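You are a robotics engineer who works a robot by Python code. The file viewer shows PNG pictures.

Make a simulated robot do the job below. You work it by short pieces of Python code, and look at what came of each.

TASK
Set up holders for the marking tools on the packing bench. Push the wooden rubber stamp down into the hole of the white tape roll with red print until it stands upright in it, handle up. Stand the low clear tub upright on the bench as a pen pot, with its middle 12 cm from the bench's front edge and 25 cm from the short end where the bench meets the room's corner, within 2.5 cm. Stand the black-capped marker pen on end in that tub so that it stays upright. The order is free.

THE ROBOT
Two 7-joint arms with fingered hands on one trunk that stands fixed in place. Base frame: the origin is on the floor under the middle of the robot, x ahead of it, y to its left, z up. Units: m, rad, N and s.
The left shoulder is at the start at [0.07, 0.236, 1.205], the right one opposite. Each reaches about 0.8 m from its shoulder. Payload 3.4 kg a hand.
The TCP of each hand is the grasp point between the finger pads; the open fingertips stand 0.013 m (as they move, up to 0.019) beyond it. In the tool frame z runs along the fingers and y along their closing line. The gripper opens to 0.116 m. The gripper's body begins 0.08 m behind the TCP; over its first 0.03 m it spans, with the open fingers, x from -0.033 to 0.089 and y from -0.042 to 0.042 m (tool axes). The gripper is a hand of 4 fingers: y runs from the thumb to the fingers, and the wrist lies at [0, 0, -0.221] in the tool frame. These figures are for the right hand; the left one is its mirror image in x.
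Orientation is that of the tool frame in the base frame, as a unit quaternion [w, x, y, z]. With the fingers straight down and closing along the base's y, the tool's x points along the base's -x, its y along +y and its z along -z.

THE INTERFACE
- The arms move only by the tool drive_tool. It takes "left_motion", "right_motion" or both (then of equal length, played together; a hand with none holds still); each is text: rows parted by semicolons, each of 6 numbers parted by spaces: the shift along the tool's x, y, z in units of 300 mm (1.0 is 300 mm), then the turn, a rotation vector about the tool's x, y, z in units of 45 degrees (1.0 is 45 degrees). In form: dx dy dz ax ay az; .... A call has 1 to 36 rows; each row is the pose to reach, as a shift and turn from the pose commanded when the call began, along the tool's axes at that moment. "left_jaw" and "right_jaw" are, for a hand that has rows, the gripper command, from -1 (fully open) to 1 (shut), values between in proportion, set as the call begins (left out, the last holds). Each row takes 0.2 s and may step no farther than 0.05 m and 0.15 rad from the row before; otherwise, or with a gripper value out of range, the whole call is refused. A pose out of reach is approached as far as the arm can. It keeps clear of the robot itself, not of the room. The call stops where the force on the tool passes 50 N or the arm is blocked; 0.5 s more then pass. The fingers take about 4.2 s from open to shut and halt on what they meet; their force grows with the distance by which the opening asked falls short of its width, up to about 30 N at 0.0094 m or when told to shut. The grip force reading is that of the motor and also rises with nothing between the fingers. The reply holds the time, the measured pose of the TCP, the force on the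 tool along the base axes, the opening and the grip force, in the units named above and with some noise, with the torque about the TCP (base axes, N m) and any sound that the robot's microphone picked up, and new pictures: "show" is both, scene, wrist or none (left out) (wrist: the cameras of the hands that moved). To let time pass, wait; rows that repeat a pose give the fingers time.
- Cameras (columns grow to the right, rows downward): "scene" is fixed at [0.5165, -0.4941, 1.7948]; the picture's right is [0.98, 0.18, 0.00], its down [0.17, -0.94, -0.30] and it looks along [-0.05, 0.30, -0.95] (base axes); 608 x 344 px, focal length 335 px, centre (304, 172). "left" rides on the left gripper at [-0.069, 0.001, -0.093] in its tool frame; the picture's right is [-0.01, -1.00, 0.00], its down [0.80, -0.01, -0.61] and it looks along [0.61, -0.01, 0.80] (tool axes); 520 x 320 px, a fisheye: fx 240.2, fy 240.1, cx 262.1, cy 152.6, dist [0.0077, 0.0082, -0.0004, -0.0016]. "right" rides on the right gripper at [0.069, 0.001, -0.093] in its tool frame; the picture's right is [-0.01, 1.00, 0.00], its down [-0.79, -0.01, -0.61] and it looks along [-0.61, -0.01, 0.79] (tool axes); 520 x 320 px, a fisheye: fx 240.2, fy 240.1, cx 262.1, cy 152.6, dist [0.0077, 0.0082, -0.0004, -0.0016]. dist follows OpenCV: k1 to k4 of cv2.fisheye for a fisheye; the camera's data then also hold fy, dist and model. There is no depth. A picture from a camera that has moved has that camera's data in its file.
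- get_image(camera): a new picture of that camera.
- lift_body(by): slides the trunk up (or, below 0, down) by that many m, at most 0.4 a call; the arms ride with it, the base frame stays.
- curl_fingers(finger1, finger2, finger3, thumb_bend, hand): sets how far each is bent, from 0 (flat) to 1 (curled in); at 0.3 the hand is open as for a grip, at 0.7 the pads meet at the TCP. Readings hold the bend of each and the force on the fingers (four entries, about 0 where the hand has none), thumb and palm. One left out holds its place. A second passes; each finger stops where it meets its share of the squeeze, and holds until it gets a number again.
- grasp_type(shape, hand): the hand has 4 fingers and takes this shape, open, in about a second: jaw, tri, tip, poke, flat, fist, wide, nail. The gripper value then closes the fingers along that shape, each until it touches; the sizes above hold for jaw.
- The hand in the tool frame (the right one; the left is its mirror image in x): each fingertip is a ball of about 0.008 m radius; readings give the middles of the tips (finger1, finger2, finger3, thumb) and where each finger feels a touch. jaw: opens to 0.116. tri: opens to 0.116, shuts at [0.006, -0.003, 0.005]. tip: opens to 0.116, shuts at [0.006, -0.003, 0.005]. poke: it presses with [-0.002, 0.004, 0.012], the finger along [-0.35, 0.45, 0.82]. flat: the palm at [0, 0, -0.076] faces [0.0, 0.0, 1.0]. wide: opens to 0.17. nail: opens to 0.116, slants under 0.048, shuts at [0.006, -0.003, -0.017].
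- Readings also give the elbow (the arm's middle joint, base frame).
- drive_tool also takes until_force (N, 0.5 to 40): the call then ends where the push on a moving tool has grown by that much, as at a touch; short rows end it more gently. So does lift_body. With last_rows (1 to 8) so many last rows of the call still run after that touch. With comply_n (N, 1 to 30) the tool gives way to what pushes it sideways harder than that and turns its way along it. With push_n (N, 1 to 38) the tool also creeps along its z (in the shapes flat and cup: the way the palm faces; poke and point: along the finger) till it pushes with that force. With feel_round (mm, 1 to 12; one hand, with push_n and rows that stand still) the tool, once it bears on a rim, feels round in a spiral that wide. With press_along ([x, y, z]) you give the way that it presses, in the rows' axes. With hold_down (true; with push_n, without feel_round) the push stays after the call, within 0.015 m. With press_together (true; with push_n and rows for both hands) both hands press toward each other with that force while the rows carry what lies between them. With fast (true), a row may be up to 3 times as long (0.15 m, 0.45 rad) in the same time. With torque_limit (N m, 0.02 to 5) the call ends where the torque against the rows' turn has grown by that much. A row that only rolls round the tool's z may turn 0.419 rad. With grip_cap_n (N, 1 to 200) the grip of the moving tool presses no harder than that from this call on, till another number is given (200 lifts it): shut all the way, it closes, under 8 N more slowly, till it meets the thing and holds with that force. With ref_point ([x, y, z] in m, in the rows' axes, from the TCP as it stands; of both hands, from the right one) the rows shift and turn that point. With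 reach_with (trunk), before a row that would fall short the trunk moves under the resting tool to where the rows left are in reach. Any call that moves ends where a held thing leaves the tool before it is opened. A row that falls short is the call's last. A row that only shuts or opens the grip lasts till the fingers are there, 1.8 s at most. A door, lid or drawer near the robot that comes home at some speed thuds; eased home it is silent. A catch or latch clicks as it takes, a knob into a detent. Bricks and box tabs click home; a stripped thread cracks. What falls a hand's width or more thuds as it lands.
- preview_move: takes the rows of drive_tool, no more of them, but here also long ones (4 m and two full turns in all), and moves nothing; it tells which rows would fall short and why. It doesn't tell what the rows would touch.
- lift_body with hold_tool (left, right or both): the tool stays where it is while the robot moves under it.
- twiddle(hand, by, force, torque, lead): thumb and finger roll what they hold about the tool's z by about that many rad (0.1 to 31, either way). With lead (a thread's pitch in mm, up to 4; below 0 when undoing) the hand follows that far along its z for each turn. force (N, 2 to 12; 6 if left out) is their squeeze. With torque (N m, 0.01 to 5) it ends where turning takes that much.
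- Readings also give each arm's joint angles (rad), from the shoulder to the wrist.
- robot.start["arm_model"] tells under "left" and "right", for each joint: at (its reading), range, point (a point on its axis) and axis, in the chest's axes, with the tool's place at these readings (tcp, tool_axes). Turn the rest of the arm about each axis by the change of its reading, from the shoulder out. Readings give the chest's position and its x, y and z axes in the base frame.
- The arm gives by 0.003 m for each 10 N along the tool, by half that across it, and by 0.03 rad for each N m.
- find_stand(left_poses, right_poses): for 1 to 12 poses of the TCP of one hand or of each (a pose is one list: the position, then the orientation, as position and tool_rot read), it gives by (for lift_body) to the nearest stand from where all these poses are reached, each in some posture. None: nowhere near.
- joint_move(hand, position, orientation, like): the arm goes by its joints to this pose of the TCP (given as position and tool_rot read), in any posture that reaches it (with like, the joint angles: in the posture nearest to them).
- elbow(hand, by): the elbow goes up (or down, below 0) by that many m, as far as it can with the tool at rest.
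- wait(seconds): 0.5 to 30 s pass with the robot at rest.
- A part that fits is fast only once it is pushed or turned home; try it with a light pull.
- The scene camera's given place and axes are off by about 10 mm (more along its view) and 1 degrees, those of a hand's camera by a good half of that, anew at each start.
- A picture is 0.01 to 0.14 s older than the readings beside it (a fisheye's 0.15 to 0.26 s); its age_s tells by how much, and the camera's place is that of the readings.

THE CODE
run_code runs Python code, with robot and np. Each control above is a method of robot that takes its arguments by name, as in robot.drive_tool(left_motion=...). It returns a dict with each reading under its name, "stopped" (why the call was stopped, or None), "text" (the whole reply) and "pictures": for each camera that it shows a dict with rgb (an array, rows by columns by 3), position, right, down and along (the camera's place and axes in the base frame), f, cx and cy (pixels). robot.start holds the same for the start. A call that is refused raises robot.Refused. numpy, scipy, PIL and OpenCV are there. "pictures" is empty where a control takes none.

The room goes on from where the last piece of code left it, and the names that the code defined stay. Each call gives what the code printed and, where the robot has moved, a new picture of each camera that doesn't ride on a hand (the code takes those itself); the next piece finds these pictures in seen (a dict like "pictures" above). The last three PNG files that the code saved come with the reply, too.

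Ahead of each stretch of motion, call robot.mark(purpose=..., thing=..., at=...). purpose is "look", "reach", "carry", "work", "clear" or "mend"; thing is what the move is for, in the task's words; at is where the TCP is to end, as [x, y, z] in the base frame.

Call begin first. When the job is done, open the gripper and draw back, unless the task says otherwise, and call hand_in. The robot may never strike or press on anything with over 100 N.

Request:
begin()

```text
The code runs in /workdir/runs/start0.
time_s: 0.0
left_position: [0.4584, -0.0627, 1.2209]
left_tool_rot: [-0.001, -0.001, 1.0, 0.001]
left_force: [0.3, 0.4, -0.1]
left_ft_torque: [0.0, 0.0, -0.01]
left_opening: 0.1158
left_grasp_force: 0.1
left_shape: jaw
left_bend: [0.3, 0.3, 0.3, 0.3]
left_finger forces: [0.1, 0.0, 0.0, 0.0, 0.1, 0.0]
left_fingertips: [[-0.0187, 0.0655, 0.005], [0.0192, 0.0668, 0.0042], [0.0191, -0.0653, 0.005], [-0.0192, -0.0658, 0.0039]]
left_joint angles: [2.056, -0.099, -1.447, 0.92, -1.213, 1.908, -0.459]
left_elbow: [0.3079, 0.1834, 1.3347]
right_position: [0.3852, -0.421, 1.0321]
right_tool_rot: [-0.002, 0.0, 1.0, 0.0]
right_force: [-0.2, -1.4, 0.0]
right_ft_torque: [0.01, 0.01, 0.05]
right_opening: 0.116
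right_grasp_force: 0.0
right_shape: jaw
right_bend: [0.3, 0.3, 0.3, 0.3]
right_finger forces: [0.0, 0.0, 0.0, 0.1, 0.0, 0.0]
right_fingertips: [[0.0186, 0.0659, 0.0043], [-0.0196, 0.0663, 0.0046], [-0.0185, -0.0648, 0.0054], [0.019, -0.066, 0.0049]]
right_joint angles: [-0.063, 1.518, 0.251, 1.981, -1.545, 1.763, 1.976]
right_elbow: [0.0967, -0.5064, 1.1949]
trunk travel left (down, up): [-0.711, 0.229]
chest position: [0.0017, -0.0031, 1.204]
chest axes: [[1.0, 0.0, -0.0024], [0.0, 1.0, 0.0019], [0.0024, -0.0019, 1.0]]
at 0 s; pictures: scene
```

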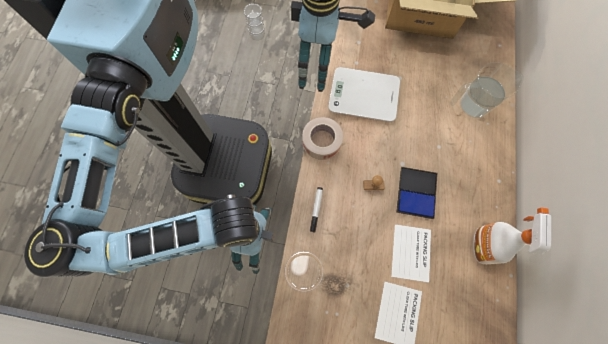

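```python
from PIL import Image
import cv2
print(robot.start.keys())
print(robot.start['arm_model'])
def save(p,name,scale=2,crop=None):
    a=p['rgb'] if isinstance(p,dict) else p
    if crop: a=a[crop[1]:crop[3],crop[0]:crop[2]]
    Image.fromarray(np.asarray(a,dtype=np.uint8)).resize((int(a.shape[1]*scale),int(a.shape[0]*scale)),Image.BICUBIC).save(name)
def img(c):
    r=robot.get_image(camera=c)
    return r['pictures'][c]
S0=img('scene');L0=img('left');R0=img('right')
for p in (S0,L0,R0): print({k:v for k,v in p.items() if k!='rgb'})
save(S0,'s.png',2.5);save(L0,'l.png',2.5);save(R0,'r.png',2.5)
```

```text
dict_keys(['stopped', 'text', 'time_s', 'left_position', 'left_tool_rot', 'left_force', 'left_ft_torque', 'left_opening', 'left_grasp_force', 'left_shape', 'left_bend', 'left_finger forces', 'left_fingertips', 'left_joint angles', 'left_elbow', 'right_position', 'right_tool_rot', 'right_force', 'right_ft_torque', 'right_opening', 'right_grasp_force', 'right_shape', 'right_bend', 'right_finger forces', 'right_fingertips', 'right_joint angles', 'right_elbow', 'trunk travel left (down, up)', 'chest position', 'chest axes', 'pictures', 'arm_model'])
{'left': {'at': [2.056, -0.09879, -1.44758, 0.92031, -1.21265, 1.90712, -0.45902], 'range': [[-1.15192, 2.96706], [-0.40143, 2.56563], [-2.56563, 2.56563], [0.03491, 2.51327], [-2.86234, 2.86234], [-2.00713, 2.00713], [-3.00197, 3.00197]], 'point': [[0.0671, 0.1715, -0.0001], [0.0671, 0.2384, -0.0002], [0.1393, 0.2304, 0.0381], [0.3034, 0.1833, 0.1292], [0.3666, 0.1162, 0.1712], [0.4528, -0.0582, 0.2401], [0.453, -0.0584, 0.1851]], 'axis': [[0.0, -1.0, 0.0019], [-0.4685, 0.0017, 0.8834], [-0.8791, 0.0978, -0.4664], [0.4543, -0.124, -0.8822], [-0.4177, 0.845, -0.3339], [0.8962, 0.4437, 0.0018], [-0.0034, 0.0029, 1.0]], 'slides':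 [False, False, False, False, False, False, False], 'tcp': [0.4535, -0.0589, 0.0187], 'tool_axes': [[-1.0, -0.0007, -0.0034], [-0.0006, 1.0, -0.0029], [0.0034, -0.0029, -1.0]]}, 'right': {'at': [-0.06213, 1.51896, 0.2508, 1.98112, -1.54479, 1.76348, 1.97624], 'range': [[-1.15192, 2.96706], [-0.40143, 2.56563], [-2.56563, 2.56563], [0.03491, 2.51327], [-2.86234, 2.86234], [-2.00713, 2.00713], [-3.00197, 3.00197]], 'point': [[0.0671, -0.1669, 0.0006], [0.0671, -0.2338, 0.0007], [0.0669, -0.3157, -0.0034], [0.0944, -0.5073, -0.0075], [0.1931, -0.4961, 0.0122], [0.3792, -0.4163, 0.0521], [0.3794, -0.4164, -0.0029]], 'axis': [[0.0, -1.0, 0.0019], [-0.9982, 0.0001, 0.0598], [-0.0031, -0.9988, -0.0499], [-0.1899, -0.0484, 0.9806], [0.9015, 0.387, 0.1937], [-0.3937, 0.9192, -0.0044], [0.0038, -0.0032, -1.0]], 'slides': [False, False, False, False, False, False, False], 'tcp': [0.38, -0.417, -0.1693], 'tool_axes': [[-1.0, 0.0008, -0.0038], [0.0008, 1.0, -0.0032], [0.0038, -0.0032, -1.0]]}}
{'position': array([ 0.5165, -0.4941,  1.7948]), 'right': array([0.9839, 0.1785, 0.    ]), 'down': array([ 0.1701, -0.9378, -0.3027]), 'along': array([-0.054 ,  0.2979, -0.9531]), 'f': 334.9, 'cx': 304.0, 'cy': 172.0, 'age_s': 0.035}
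{'position': array([ 0.5278, -0.0626,  1.3139]), 'right': array([ 0.0086, -1.    , -0.0017]), 'down': array([-0.7935, -0.0078,  0.6084]), 'along': array([-0.6084, -0.0039, -0.7936]), 'f': 240.2, 'cx': 262.1, 'cy': 152.6, 'fy': 240.1, 'dist': array([ 0.0077,  0.0082, -0.0004, -0.0016]), 'model': 'fisheye', 'age_s': 0.198}
{'position': array([ 0.3168, -0.4204,  1.1254]), 'right': array([1.03e-02, 1.00e+00, 4.00e-04]), 'down': array([ 0.7969, -0.0085,  0.604 ]), 'along': array([ 0.604 , -0.0059, -0.797 ]), 'f': 240.2, 'cx': 262.1, 'cy': 152.6, 'fy': 240.1, 'dist': array([ 0.0077,  0.0082, -0.0004, -0.0016]), 'model': 'fisheye', 'age_s': 0.182}
at 0 s; pictures: s.png, l.png, r.png
```

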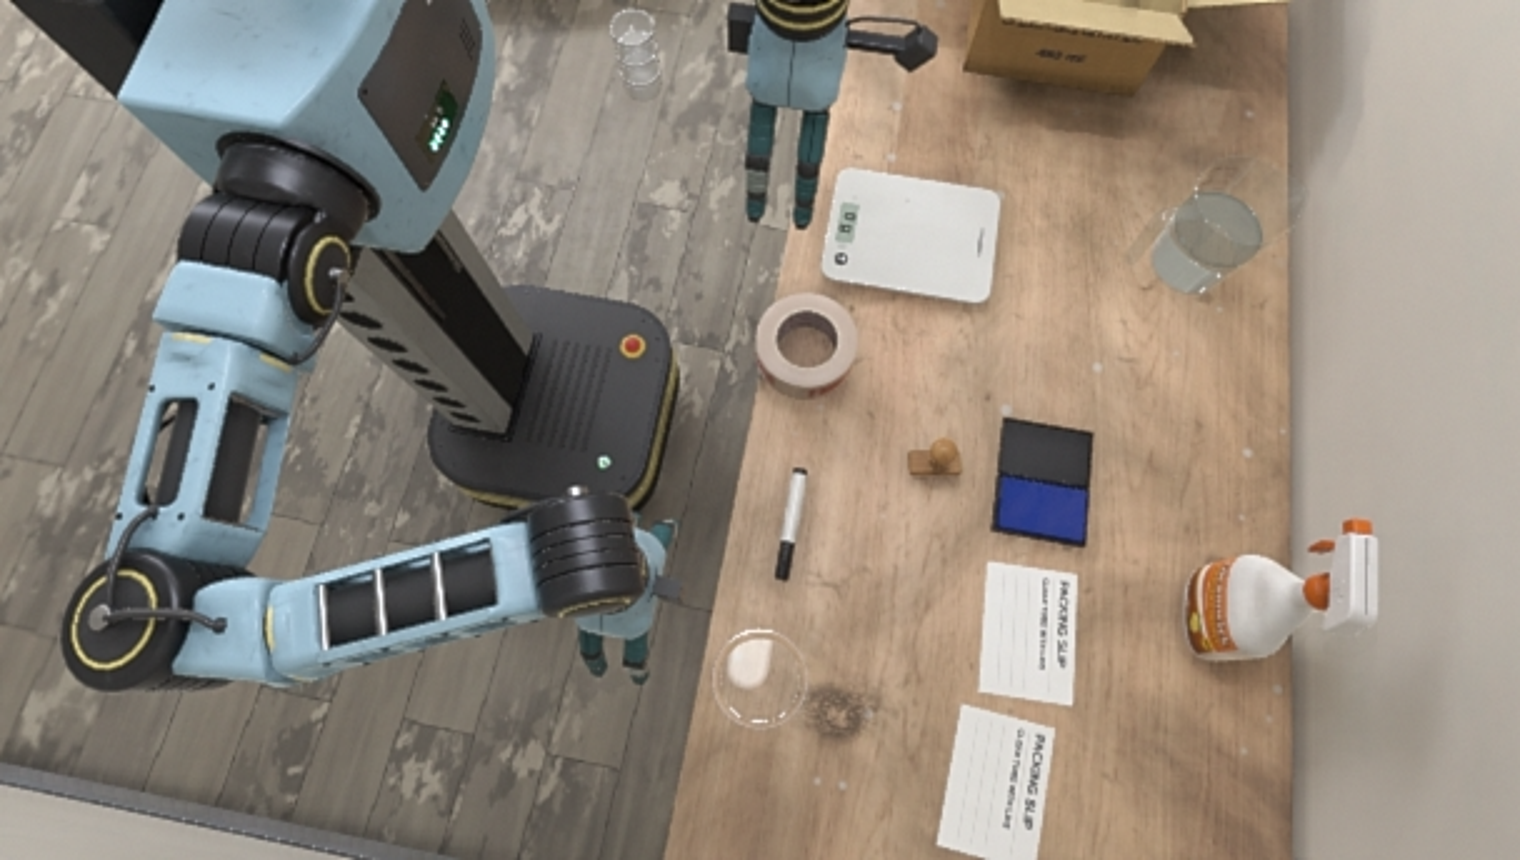

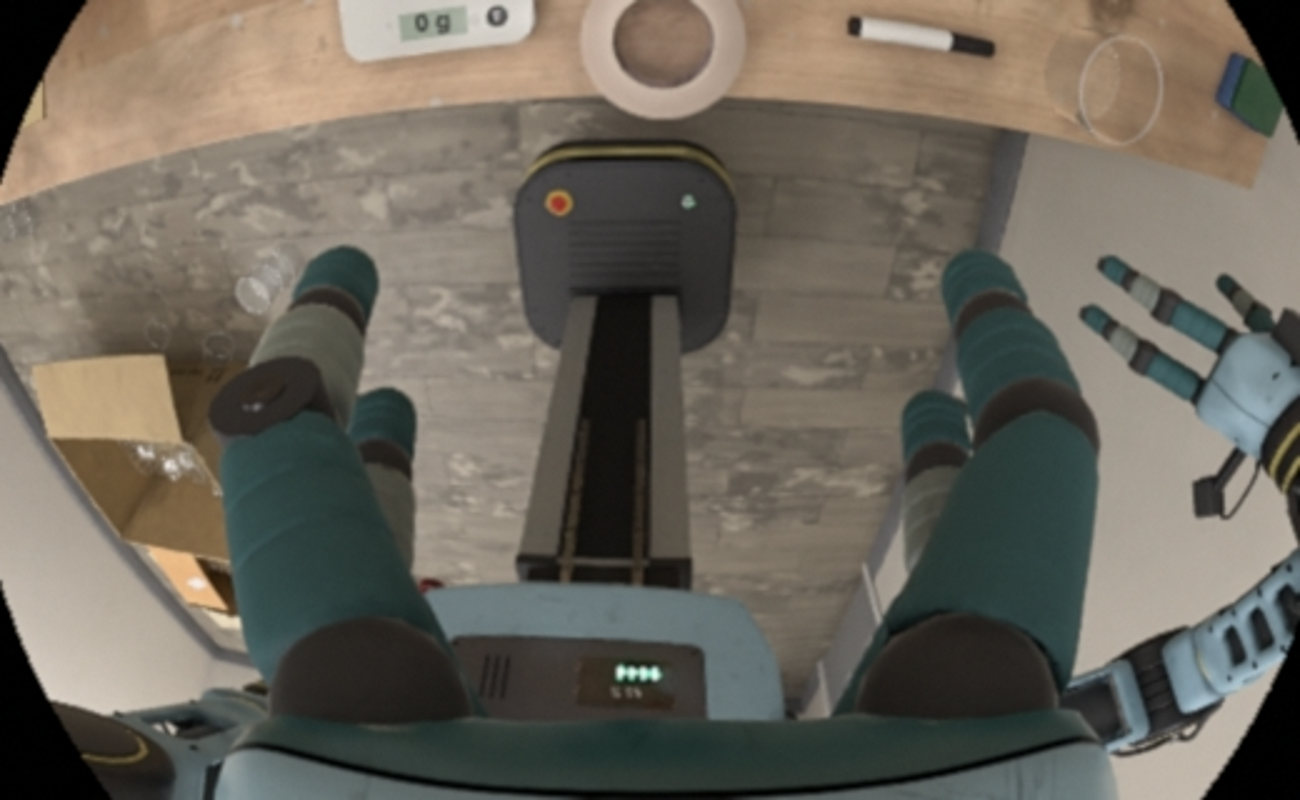

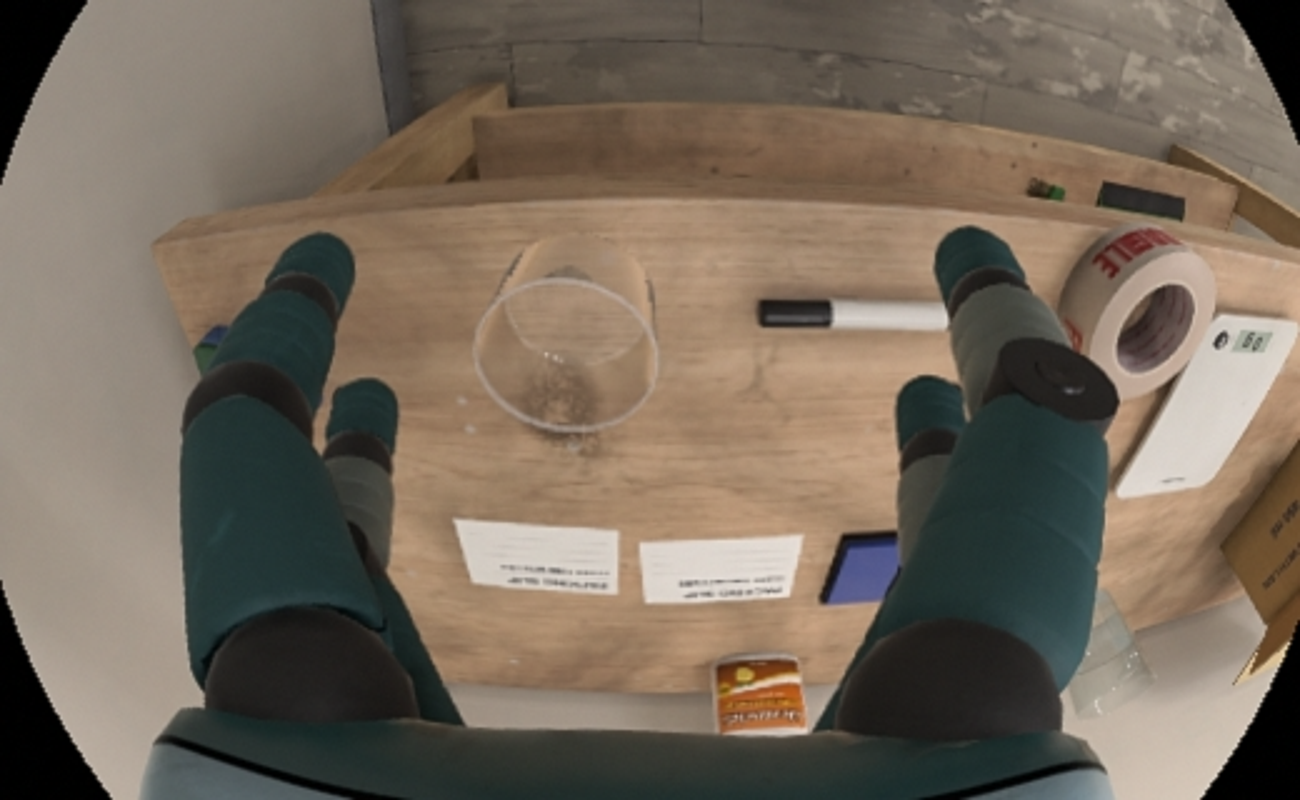

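```python
def avg(c,n=6):
    ps=[img(c) for _ in range(n)]
    p=dict(ps[-1]); p['rgb']=np.mean([q['rgb'].astype(float) for q in ps],0)
    for k in ('position','right','down','along'): p[k]=np.mean([q[k] for q in ps],0)
    return p
def ray(p,u,v):
    if p.get('model')=='fisheye':
        K=np.array([[p['f'],0,p['cx']],[0,p['fy'],p['cy']],[0,0,1.]])
        xd=(u-p['cx'])/p['f']; yd=(v-p['cy'])/p['fy']; td=np.hypot(xd,yd); k=p['dist']; t=td
        for _ in range(20): t=td/(1+k[0]*t**2+k[1]*t**4+k[2]*t**6+k[3]*t**8)
        s=np.sin(t)/td if td>1e-9 else 1
        d=p['right']*xd*s+p['down']*yd*s+p['along']*np.cos(t)
    else:
        d=p['right']*(u-p['cx'])/p['f']+p['down']*(v-p['cy'])/p['f']+p['along']
    return d/np.linalg.norm(d)
def proj(p,X):
    X=np.atleast_2d(X)-p['position']
    x,y,z=X@p['right'],X@p['down'],X@p['along']
    if p.get('model')=='fisheye':
        r=np.hypot(x,y); t=np.arctan2(r,z); k=p['dist']; td=t*(1+k[0]*t**2+k[1]*t**4+k[2]*t**6+k[3]*t**8)
        return np.c_[p['cx']+p['f']*td*x/r,p['cy']+p['fy']*td*y/r]
    return np.c_[p['cx']+p['f']*x/z,p['cy']+p['f']*y/z]
def onz(p,u,v,z):
    d=ray(p,u,v); return p['position']+d*(z-p['position'][2])/d[2]
def tri(*obs):
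    A=np.zeros((3,3));b=np.zeros(3)
    for p,u,v in obs:
        d=ray(p,u,v);M=np.eye(3)-np.outer(d,d);A+=M;b+=M@p['position']
    X=np.linalg.solve(A,b)
    return X,[round(float(np.linalg.norm(np.cross(X-p['position'],ray(p,u,v)))),4) for p,u,v in obs]
def zoom(p,name,box,scale=8,pts=None,lines=None,grid=10,gain=1):
    a=np.clip(p['rgb'].astype(float)*gain,0,255)[box[1]:box[3],box[0]:box[2]].astype(np.uint8)
    a=cv2.resize(a,None,fx=scale,fy=scale,interpolation=cv2.INTER_CUBIC)
    T=lambda u,v:(int(round((u-box[0]+.5)*scale-.5)),int(round((v-box[1]+.5)*scale-.5)))
    if grid:
        for u in range((box[0]//grid+1)*grid,box[2],grid):
            x=T(u,0)[0]; cv2.line(a,(x,0),(x,8),(255,255,0),1); cv2.putText(a,str(u),(x-12,20),0,.4,(255,255,0),1)
        for v in range((box[1]//grid+1)*grid,box[3],grid):
            y=T(0,v)[1]; cv2.line(a,(0,y),(8,y),(255,255,0),1); cv2.putText(a,str(v),(10,y+4),0,.4,(255,255,0),1)
    if pts is not None:
        for u,v in proj(p,pts): cv2.circle(a,T(u,v),2,(0,255,0),-1)
    if lines:
        for L in lines:
            uv=proj(p,L); cv2.polylines(a,[np.array([T(*q) for q in uv])],False,(0,255,0),1)
    if name: Image.fromarray(a).save(name)
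    return a
np.set_printoptions(precision=4,suppress=True)
S0=avg('scene');L0=avg('left');R0=avg('right')
zoom(S0,'s.png',(270,105,410,305),6)
zoom(R0,'r.png',(170,70,300,200),8)
zoom(L0,'l.png',(320,0,520,90),7)
print(robot.get_image(camera='scene').get('time_s'))
```

```text
None
at 0 s; pictures: s.png, r.png, l.png
```

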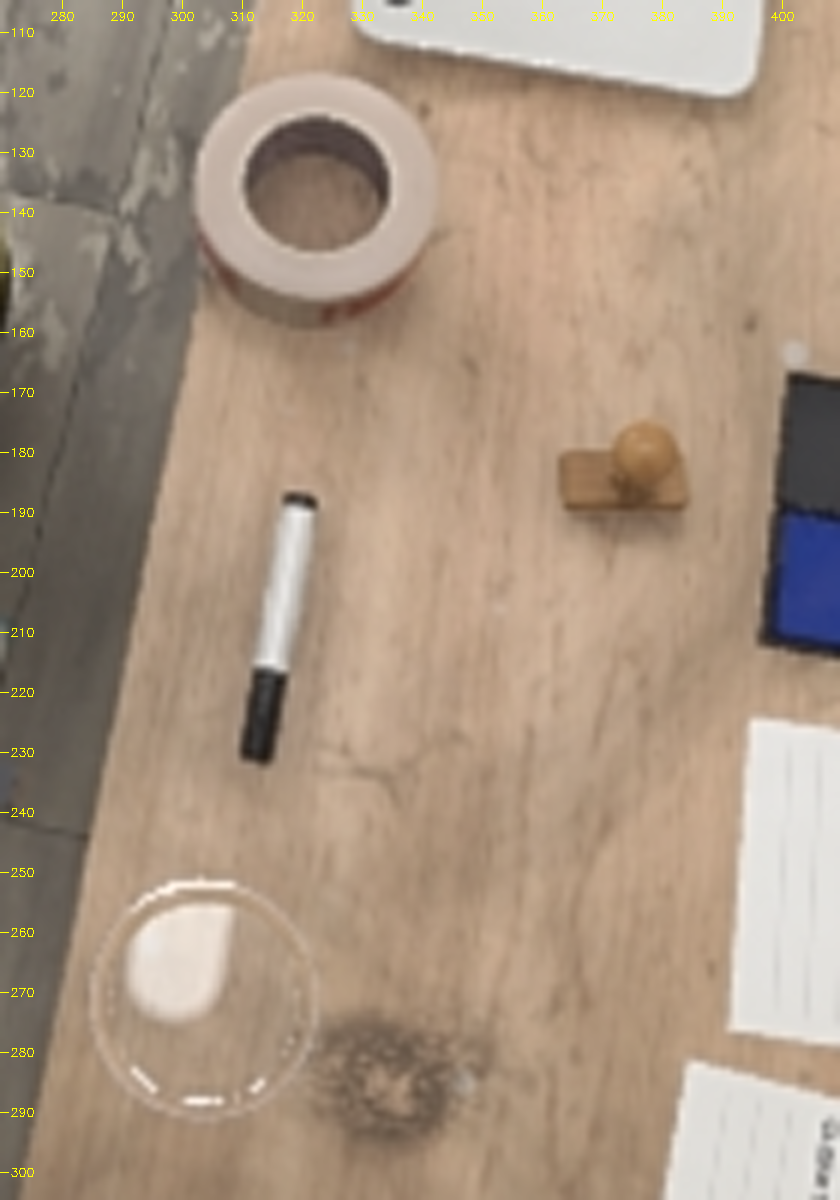

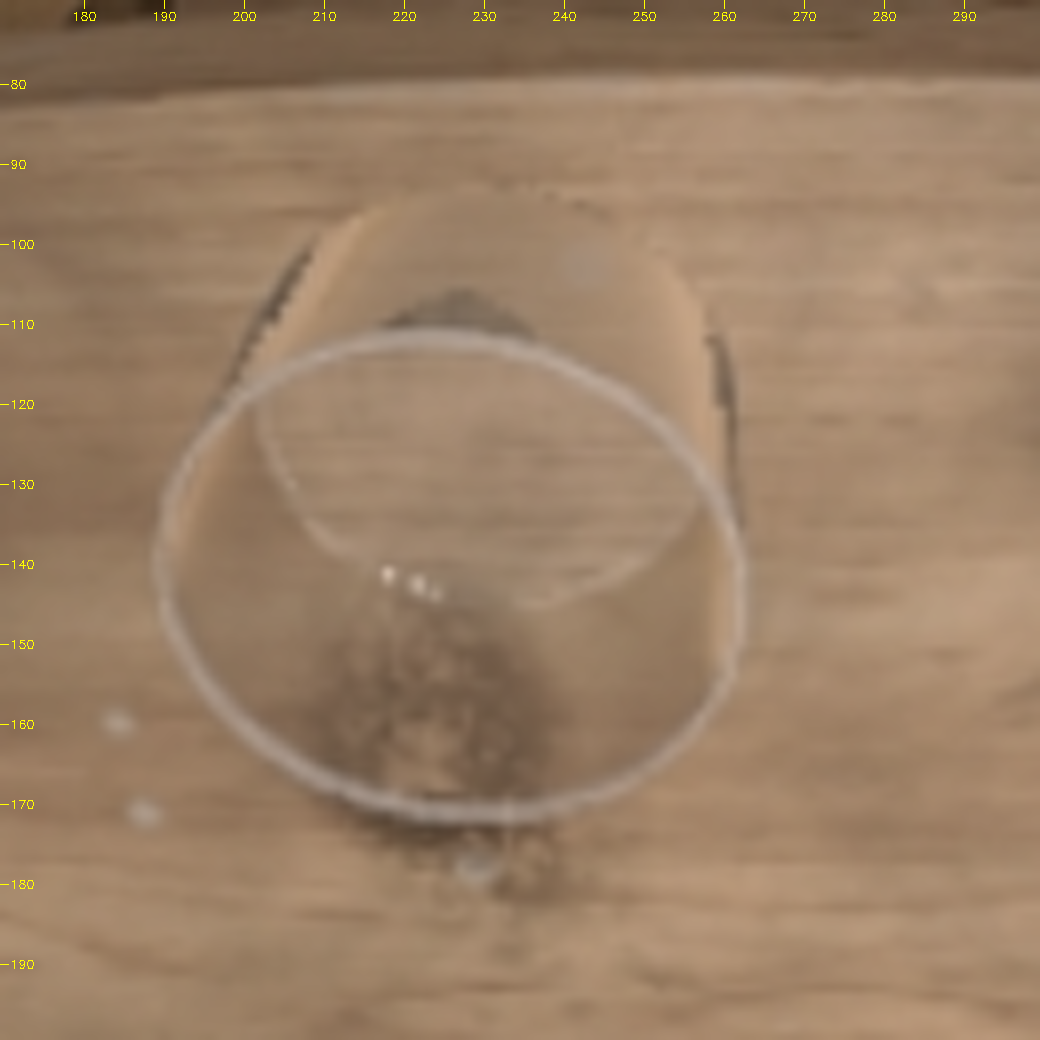

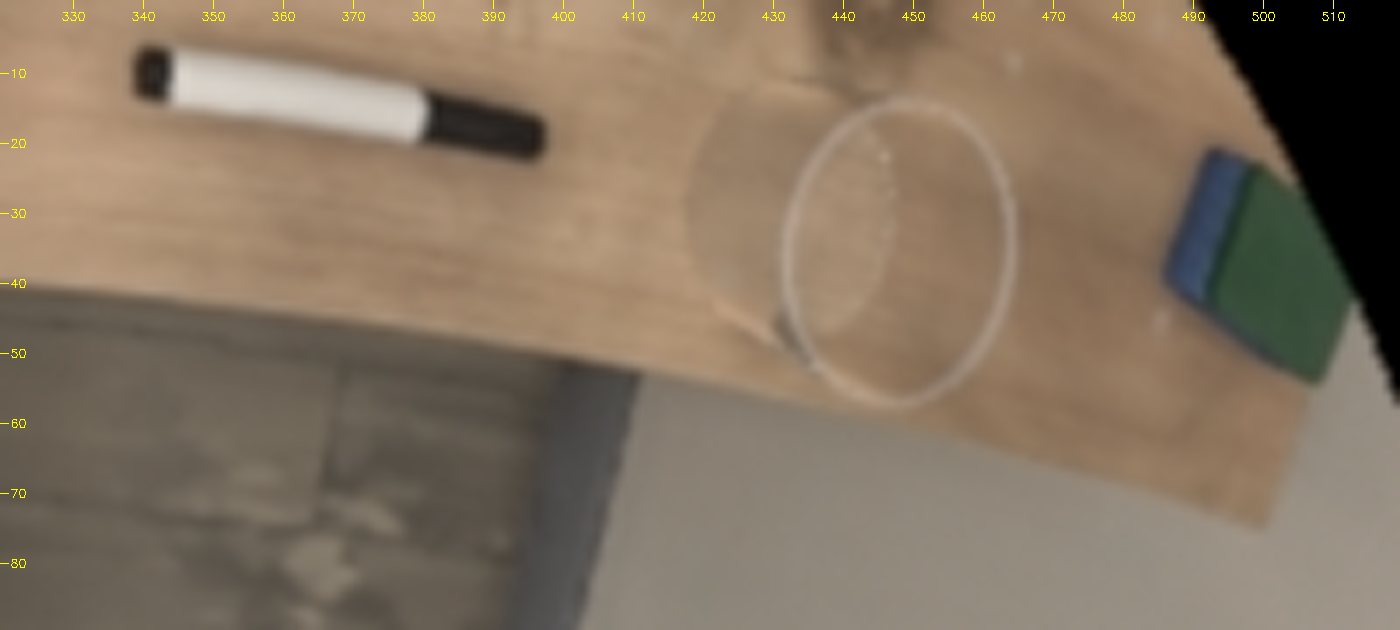

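```python
zoom(R0,'r.png',(290,70,520,210),6)
zoom(R0,'r2.png',(40,60,200,190),7)
zoom(L0,'l.png',(120,0,320,70),7)
print('tub rim',tri((S0,303.7,271.2),(R0,225.7,141.7),(L0,448,35.7)))
print('cap/white',tri((S0,314.6,216),(L0,380.5,16.3)))
```

```text
tub rim (array([ 0.5079, -0.4752,  0.8489]), [0.0046, 0.0019, 0.004])
cap/white (array([ 0.5118, -0.3144,  0.8069]), [0.0042, 0.0042])
at 0 s; pictures: r.png, r2.png, l.png
```

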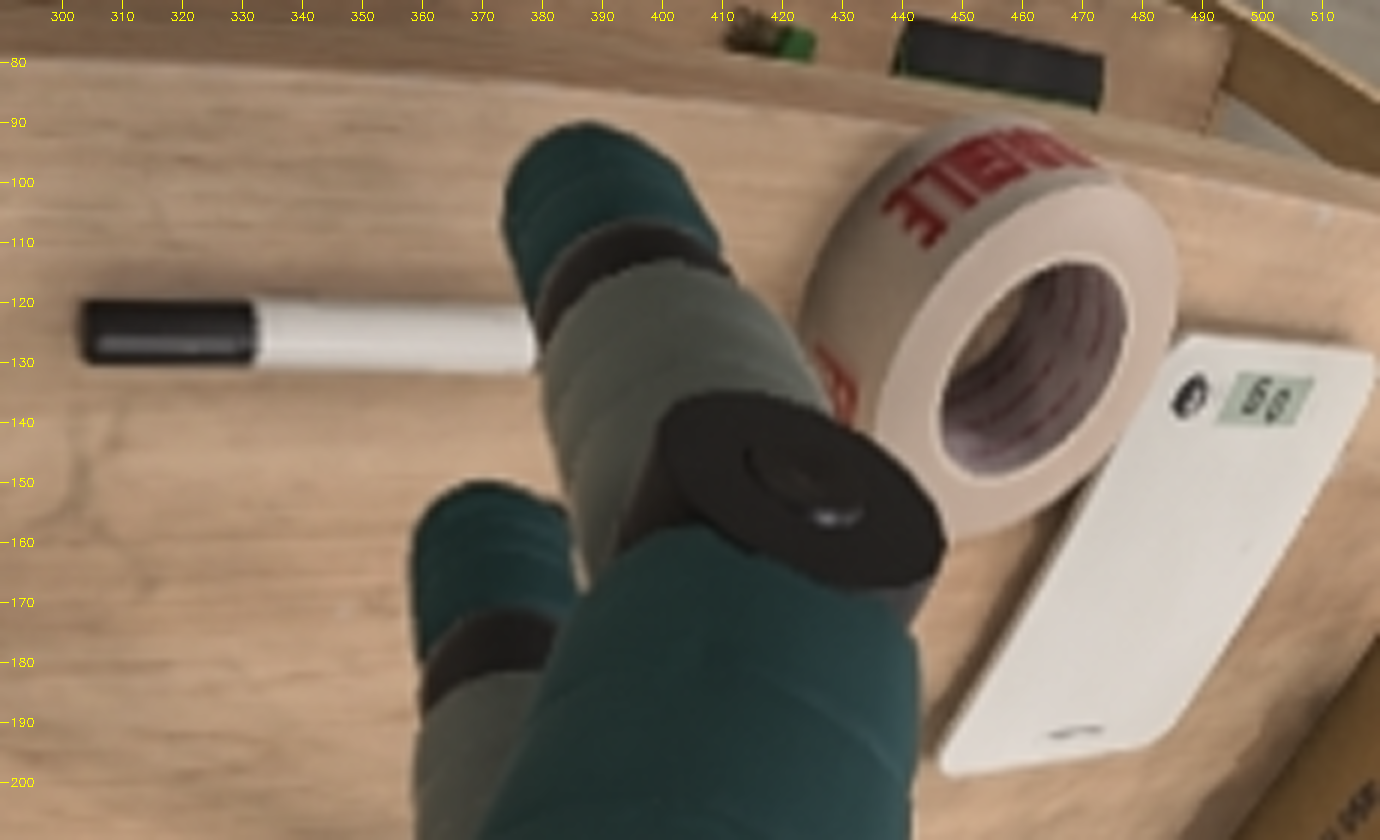

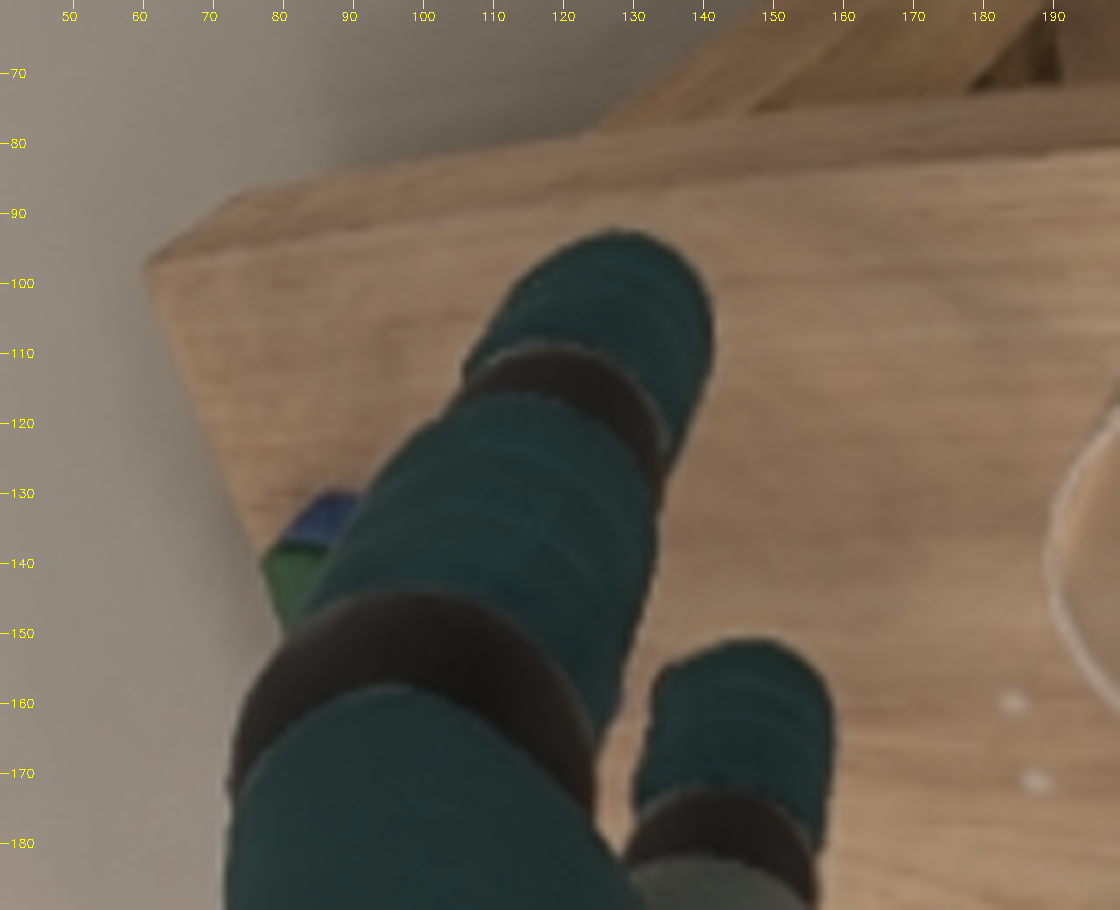

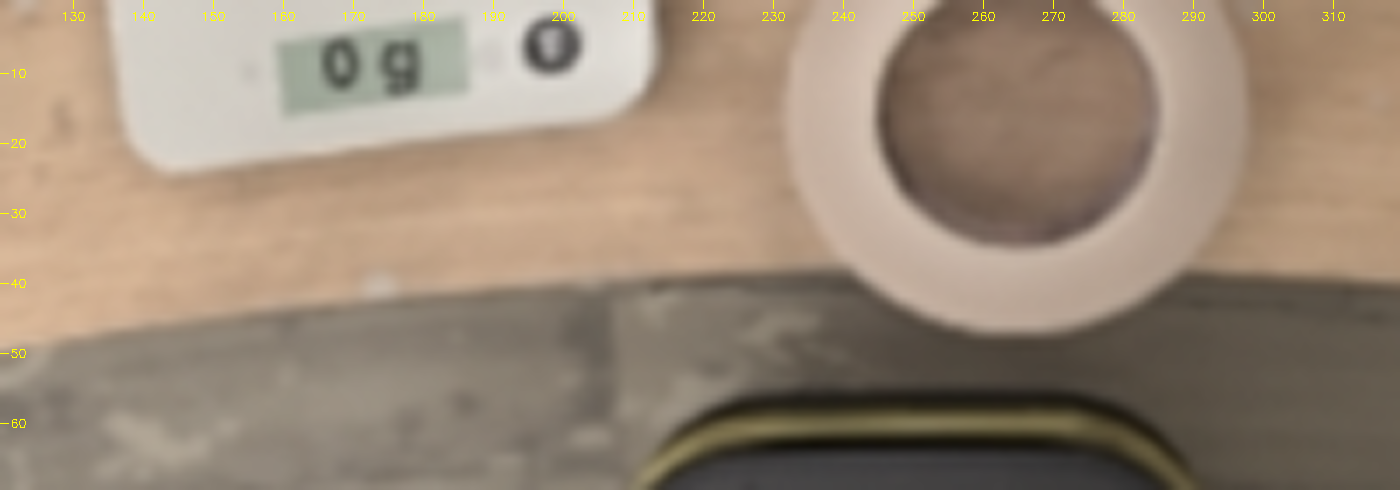

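```python
zoom(S0,'s.png',(300,205,450,344),8)
zoom(R0,'r.png',(165,190,375,260),7)
zoom(S0,'s2.png',(295,55,450,220),7)
```

```text
at 0 s; pictures: s.png, r.png, s2.png
```

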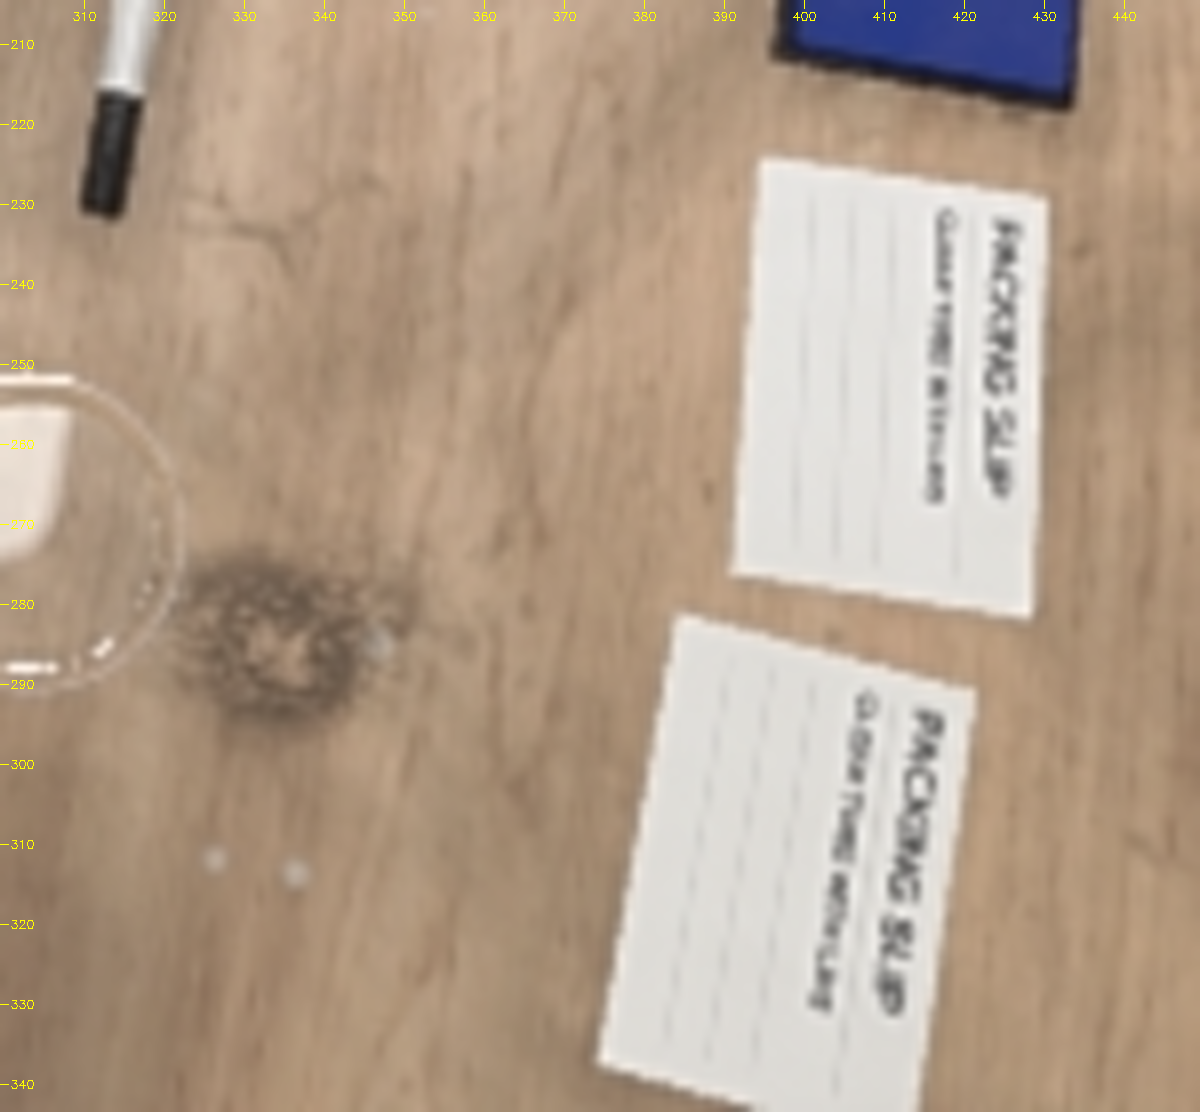

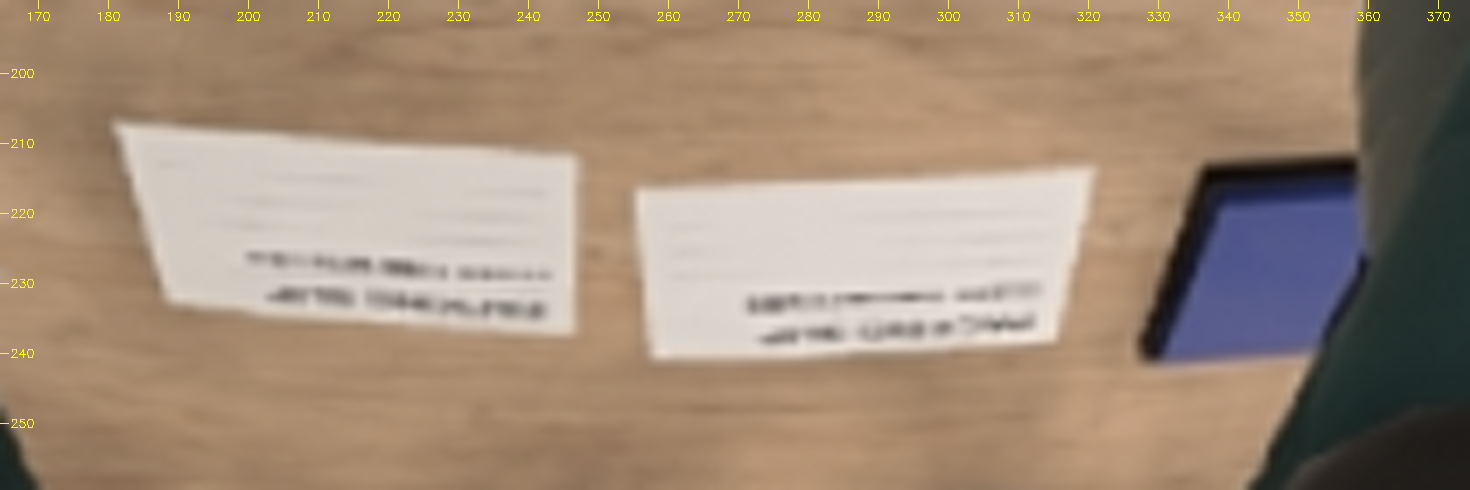

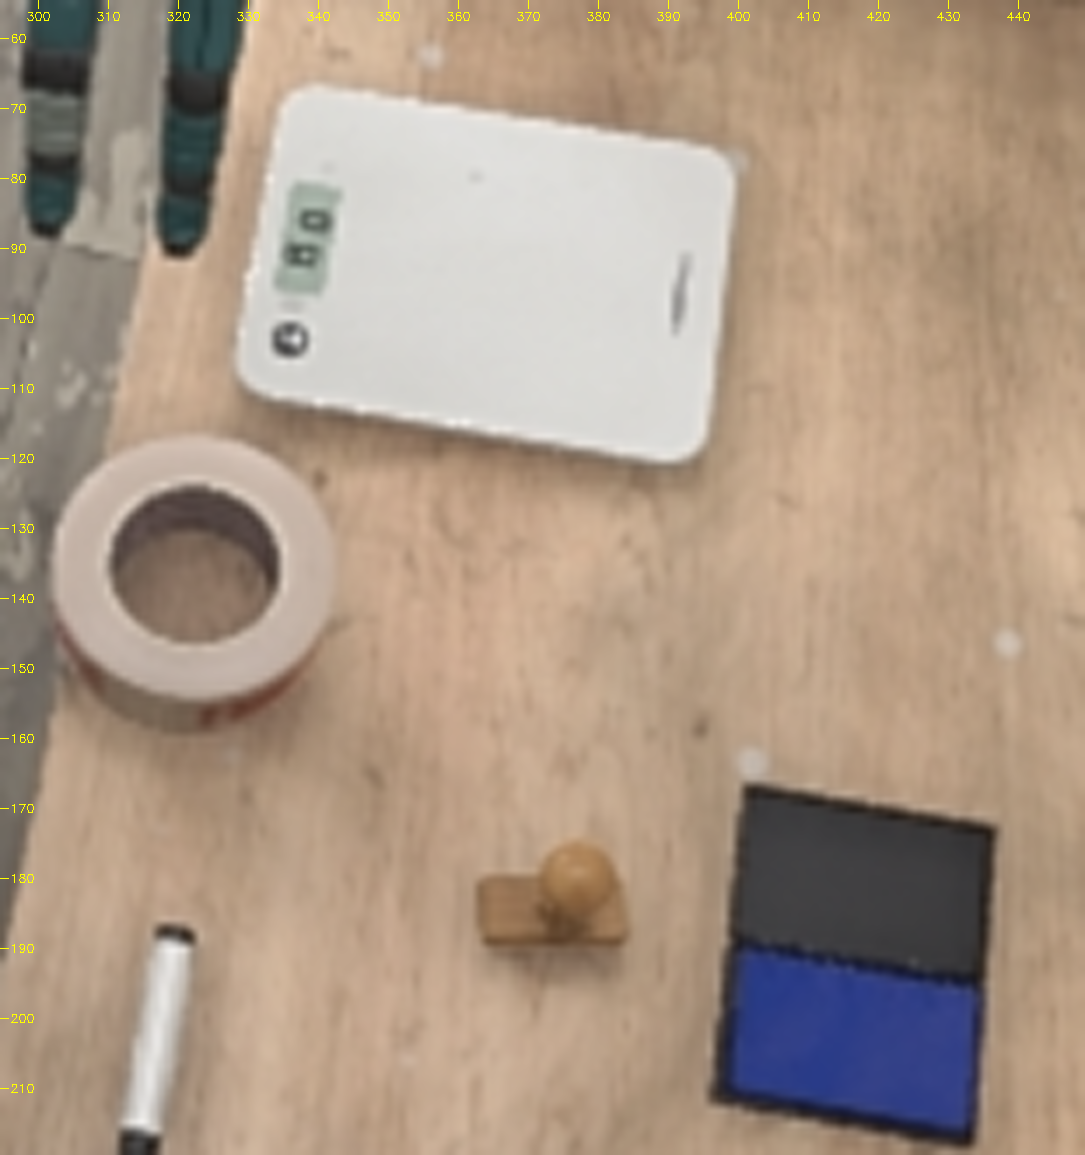

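```python
from scipy.spatial.transform import Rotation as Rot
from scipy.optimize import least_squares
views={'S0':(S0,'s'),'L0':(L0,'l'),'R0':(R0,'r')}
def corr(p,e):
    M=np.c_[p['right'],p['down'],p['along']]
    U,_,Vt=np.linalg.svd(M);M=U@Vt
    q=dict(p); q['position']=p['position']+M@e[:3]
    M2=M@Rot.from_rotvec(e[3:6]).as_matrix()
    q['right'],q['down'],q['along']=M2.T
    return q
# name: (height above the bench or None, observations)
LM={
'tubrim':(None,{'S0':(303.7,271.2),'L0':(448,35.7)}),
'mk_mid':(.009,{'S0':(314.5,216),'R0':(332.5,125),'L0':(380.3,16.3)}),
'mk_cap':(.009,{'S0':(312.3,231.7),'R0':(303.6,125),'L0':(396.3,19.3)}),
'mk_tail':(.009,{'S0':(319.7,187),'L0':(339.6,10)}),
'button':(None,{'S0':(336,103),'R0':(488,135.7),'L0':(198.3,6)}),
'hole':(None,{'S0':(322.4,135.2),'R0':(462.4,131.3),'L0':(265,15)}),
'corner':(0,{'R0':(60.3,97.7),'L0':(500.5,75.3)}),
'sp0':(0,{'R0':(510.5,105),'L0':(173.6,40.4)}),
'sp1':(0,{'S0':(326.4,311.9),'R0':(184.2,159.7),'L0':(464.3,8.2)}),
'sp2':(0,{'S0':(336.5,313.6),'R0':(187.5,171.1)}),
'sp3':(0,{'S0':(346.8,285.2),'R0':(229,177.7)}),
'a1':(0,{'S0':(394.5,224),'R0':(321.4,213.2)}),
'a2':(0,{'S0':(430.6,229.2),'R0':(315.5,238.3)}),
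'a3':(0,{'S0':(428.6,281.9),'R0':(257.5,241)}),
'a4':(0,{'S0':(390.9,276.3),'R0':(255.3,216.4)}),
'b1':(0,{'S0':(384.1,281.1),'R0':(247.1,211.8)}),
'b2':(0,{'S0':(421.5,290.7),'R0':(246.9,237.3)}),
'b4':(0,{'S0':(374,337.3),'R0':(180.6,206.7)}),
}
E={'s':np.zeros(6),'l':np.zeros(6),'r':np.zeros(6)}
extra=[]
def BA(zprior=None,verbose=True):
    global E,P,ZB,EV
    names=list(LM); vs=[v for v in views if views[v][1]!='s']
    X0=[tri(*[(views[v][0],*uv) for v,uv in LM[n][1].items()])[0] for n in names]
    x0=np.r_[np.zeros(18),0.79,np.ravel(X0),np.zeros(6*len(vs))]
    n0=19+3*len(names)
    def res(x,show=False):
        e={'s':x[:6],'l':x[6:12],'r':x[12:18]}; zb=x[18]; X=x[19:n0].reshape(-1,3); ev=dict(zip(vs,x[n0:].reshape(-1,6)))
        r=[e['s']/[.007,.007,.012,.012,.012,.012],e['l']/[.004,.004,.006,.007,.007,.007],e['r']/[.004,.004,.006,.007,.007,.007]]
        for v in vs: r.append(ev[v]/[.0005,.0005,.0005,.002,.002,.002])
        C={v:corr(p,e[c]+ev.get(v,0)) for v,(p,c) in views.items()}
        for n,Xi in zip(names,X):
            h,o=LM[n]
            if h is not None: r.append([(Xi[2]-zb-h)/.0007])
            for v,uv in o.items():
                d=proj(C[v],Xi)[0]-uv; r.append(d/.5)
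                if show and np.abs(d).max()>.9: print('  big',n,v,d)
        if zprior: r.append([(zb-zprior[0])/zprior[1]])
        for f in extra: r.append(f(C,dict(zip(names,X)),zb))
        return np.concatenate(r)
    s=least_squares(res,x0,loss='soft_l1',f_scale=2,x_scale=.01); x=s.x
    cov=np.linalg.inv(s.jac.T@s.jac); sd=np.sqrt(np.diag(cov))
    E={'s':x[:6],'l':x[6:12],'r':x[12:18]};ZB=x[18];P=dict(zip(names,x[19:n0].reshape(-1,3)));EV=dict(zip(vs,x[n0:].reshape(-1,6)))
    res(x,True)
    print('cost',s.cost,'zb',ZB,sd[18]);print(E)
    if verbose:
        for i,n in enumerate(names): print(n,P[n],sd[19+3*i:22+3*i])
def V(v): return corr(views[v][0],E[views[v][1]]+EV.get(v,0))
BA()
s,r,l=V('S0'),V('R0'),V('L0')
print('edge R',[onz(r,u,v,ZB) for u,v in [(60.3,97.7),(130,86.8),(200,81.2),(290,79.7),(380,84.5)]])
print('edge L',[onz(l,u,v,ZB) for u,v in [(130,48),(220,38.6),(310,39.3),(400,50.6),(500.5,75.3)]])
print('end',[onz(r,u,v,ZB) for u,v in [(60.3,97.7),(76.5,137.5)]],onz(l,506.5,57,ZB))
print('tape',[onz(s,u,v,P['hole'][2]) for u,v in [(310.3,135.2),(334.5,135.2),(302,135.2),(342.6,135.2)]])
print('tub',[onz(s,u,v,P['tubrim'][2]) for u,v in [(284.6,271.2),(322.8,271.2)]])
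print('stamp base',[onz(s,u,v,ZB+.02) for u,v in [(362.9,179.8),(363.4,188.5),(384.3,188.5)]])
for h in (.05,.06,.07): print('knob',onz(s,377.1,180,ZB+h))
```

```text
big mk_mid L0 [-1.1083 -0.1462]
cost 7.763890471621771 zb 0.7954784359627858 0.006411444295086351
{'s': array([-0.0011, -0.0018,  0.0067,  0.0018, -0.0063,  0.001 ]), 'l': array([-0.0006,  0.0007, -0.0013,  0.0027, -0.0026,  0.0034]), 'r': array([-0.0013,  0.0003,  0.0017, -0.0046,  0.0026, -0.0017])}
tubrim [ 0.5042 -0.4721  0.8546] [0.004  0.0043 0.0062]
mk_mid [ 0.5078 -0.3118  0.8051] [0.004  0.0034 0.0064]
mk_cap [ 0.509  -0.3575  0.8043] [0.004  0.0035 0.0064]
mk_tail [ 0.5079 -0.2205  0.8044] [0.0041 0.0034 0.0064]
button [0.513  0.0657 0.8145] [0.0044 0.0055 0.0066]
hole [ 0.4895 -0.0666  0.8422] [0.004  0.0041 0.006 ]
corner [ 0.4375 -0.7996  0.7955] [0.0045 0.0081 0.0065]
sp0 [0.4407 0.133  0.7954] [0.0043 0.0064 0.0064]
sp1 [ 0.5851 -0.5651  0.7953] [0.0047 0.0051 0.0064]
sp2 [ 0.6126 -0.5648  0.7955] [0.005  0.0052 0.0064]
sp3 [ 0.6295 -0.4863  0.7954] [0.005  0.0045 0.0064]
a1 [ 0.7439 -0.2907  0.7953] [0.006  0.0038 0.0065]
a2 [ 0.8502 -0.2872  0.7954] [0.0071 0.0041 0.0065]
a3 [ 0.8547 -0.4367  0.7955] [0.0072 0.0046 0.0065]
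a4 [ 0.749  -0.4399  0.7954] [0.0061 0.0044 0.0064]
b1 [ 0.7318 -0.4568  0.7955] [0.0059 0.0044 0.0064]
b2 [ 0.8369 -0.4632  0.7955] [0.0071 0.0047 0.0065]
b4 [ 0.7201 -0.6052  0.7955] [0.006  0.0057 0.0064]
edge R [array([ 0.4375, -0.7991,  0.7955]), array([ 0.4365, -0.6317,  0.7955]), array([ 0.4373, -0.513 ,  0.7955]), array([ 0.438 , -0.382 ,  0.7955]), array([ 0.4381, -0.2391,  0.7955])]
edge L [array([0.4368, 0.2464, 0.7955]), array([0.4368, 0.0283, 0.7955]), array([ 0.4368, -0.1638,  0.7955]), array([ 0.4356, -0.3862,  0.7955]), array([ 0.4375, -0.8016,  0.7955])]
end [array([ 0.4375, -0.7991,  0.7955]), array([ 0.5281, -0.7994,  0.7955])] [ 0.5007 -0.8031  0.7955]
tape [array([ 0.4523, -0.0736,  0.8422]), array([ 0.5256, -0.0605,  0.8422]), array([ 0.4272, -0.0781,  0.8422]), array([ 0.5501, -0.0561,  0.8422])]
tub [array([ 0.4543, -0.4813,  0.8546]), array([ 0.5549, -0.463 ,  0.8546])]
stamp base [array([ 0.6327, -0.1784,  0.8155]), array([ 0.6377, -0.2051,  0.8155]), array([ 0.6993, -0.194 ,  0.8155])]
knob [ 0.6701 -0.1812  0.8455]
knob [ 0.6684 -0.1845  0.8555]
knob [ 0.6668 -0.1878  0.8655]
at 0 s; pictures: none, as the robot has not moved
```

```python
print('right wall foot',onz(r,164,10,0),onz(r,167,45,0),onz(l,398,55,0))
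print('left wall foot',onz(l,3,138,0),onz(l,40,205,0),onz(l,85,256,0))
print('back edge',onz(s,515,100,ZB),onz(s,517,300,ZB))
print('left leg foot',onz(r,469,60,0),'right leg foot',onz(r,202,34,0))
def Rq(q): return Rot.from_quat([q[1],q[2],q[3],q[0]]).as_matrix()
def qR(R):
    q=Rot.from_matrix(R).as_quat(); return [float(q[3]),*map(float,q[:3])]
st=robot.start
p0=np.array(st['right_position']);Rt=Rq(st['right_tool_rot'])
def ontoolx(u,v,x):
    o=Rt.T@(r['position']-p0); d=Rt.T@ray(r,u,v); return o+d*(x-o[0])/d[0]
for u,v in [(318,268),(298,300),(248,400),(310,670),(354,275),(335,320),(314,420),(380,600)]: print('near -y',ontoolx(u/2.5,v/2.5,.019))
for u,v in [(972,262),(990,292),(1040,390),(945,680),(935,265),(950,320),(970,420),(880,620)]: print('near +y',ontoolx(u/2.5,v/2.5,.019))
for u,v in [(366,408),(358,450),(397,410),(392,470)]: print('far -y',ontoolx(u/2.5,v/2.5,-.019))
for u,v in [(928,405),(935,447),(896,410),(900,470)]: print('far +y',ontoolx(u/2.5,v/2.5,-.019))
zoom(L0,'l.png',(420,90,520,220),8)
zoom(S0,'s.png',(280,0,390,100),9)
```

```text
right wall foot [ 0.3497 -0.871   0.    ] [ 0.5232 -0.8788  0.    ] [ 0.2647 -0.8744  0.    ]
left wall foot [-0.2928  2.7041  0.    ] [-1.3504  2.8333  0.    ] [-2.5904  2.7888  0.    ]
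back edge [1.0978 0.1929 0.7955] [ 1.0979 -0.4404  0.7955]
left leg foot [0.4967 0.8064 0.    ] right leg foot [ 0.4872 -0.6986  0.    ]
near -y [ 0.019  -0.0713  0.0105]
near -y [ 0.019  -0.0689 -0.003 ]
near -y [ 0.019  -0.0622 -0.033 ]
near -y [ 0.019  -0.033  -0.0724]
near -y [ 0.019  -0.0602  0.0059]
near -y [ 0.019  -0.0563 -0.0111]
near -y [ 0.019  -0.0475 -0.0372]
near -y [ 0.019  -0.0279 -0.0637]
near +y [0.019  0.064  0.0104]
near +y [ 0.019   0.0618 -0.0023]
near +y [ 0.019   0.0561 -0.0317]
near +y [ 0.019   0.0246 -0.0726]
near +y [0.019  0.0541 0.0079]
near +y [ 0.019   0.0482 -0.0128]
near +y [ 0.019   0.0406 -0.0379]
near +y [ 0.019   0.0198 -0.0656]
far -y [-0.019  -0.0711  0.0104]
far -y [-0.019  -0.0675 -0.0041]
far -y [-0.019  -0.0624  0.0098]
far -y [-0.019  -0.0568 -0.0098]
far +y [-0.019   0.0638  0.0103]
far +y [-0.019   0.0603 -0.0041]
far +y [-0.019   0.0548  0.0087]
far +y [-0.019   0.0496 -0.0105]
at 0 s; pictures: l.png, s.png
```

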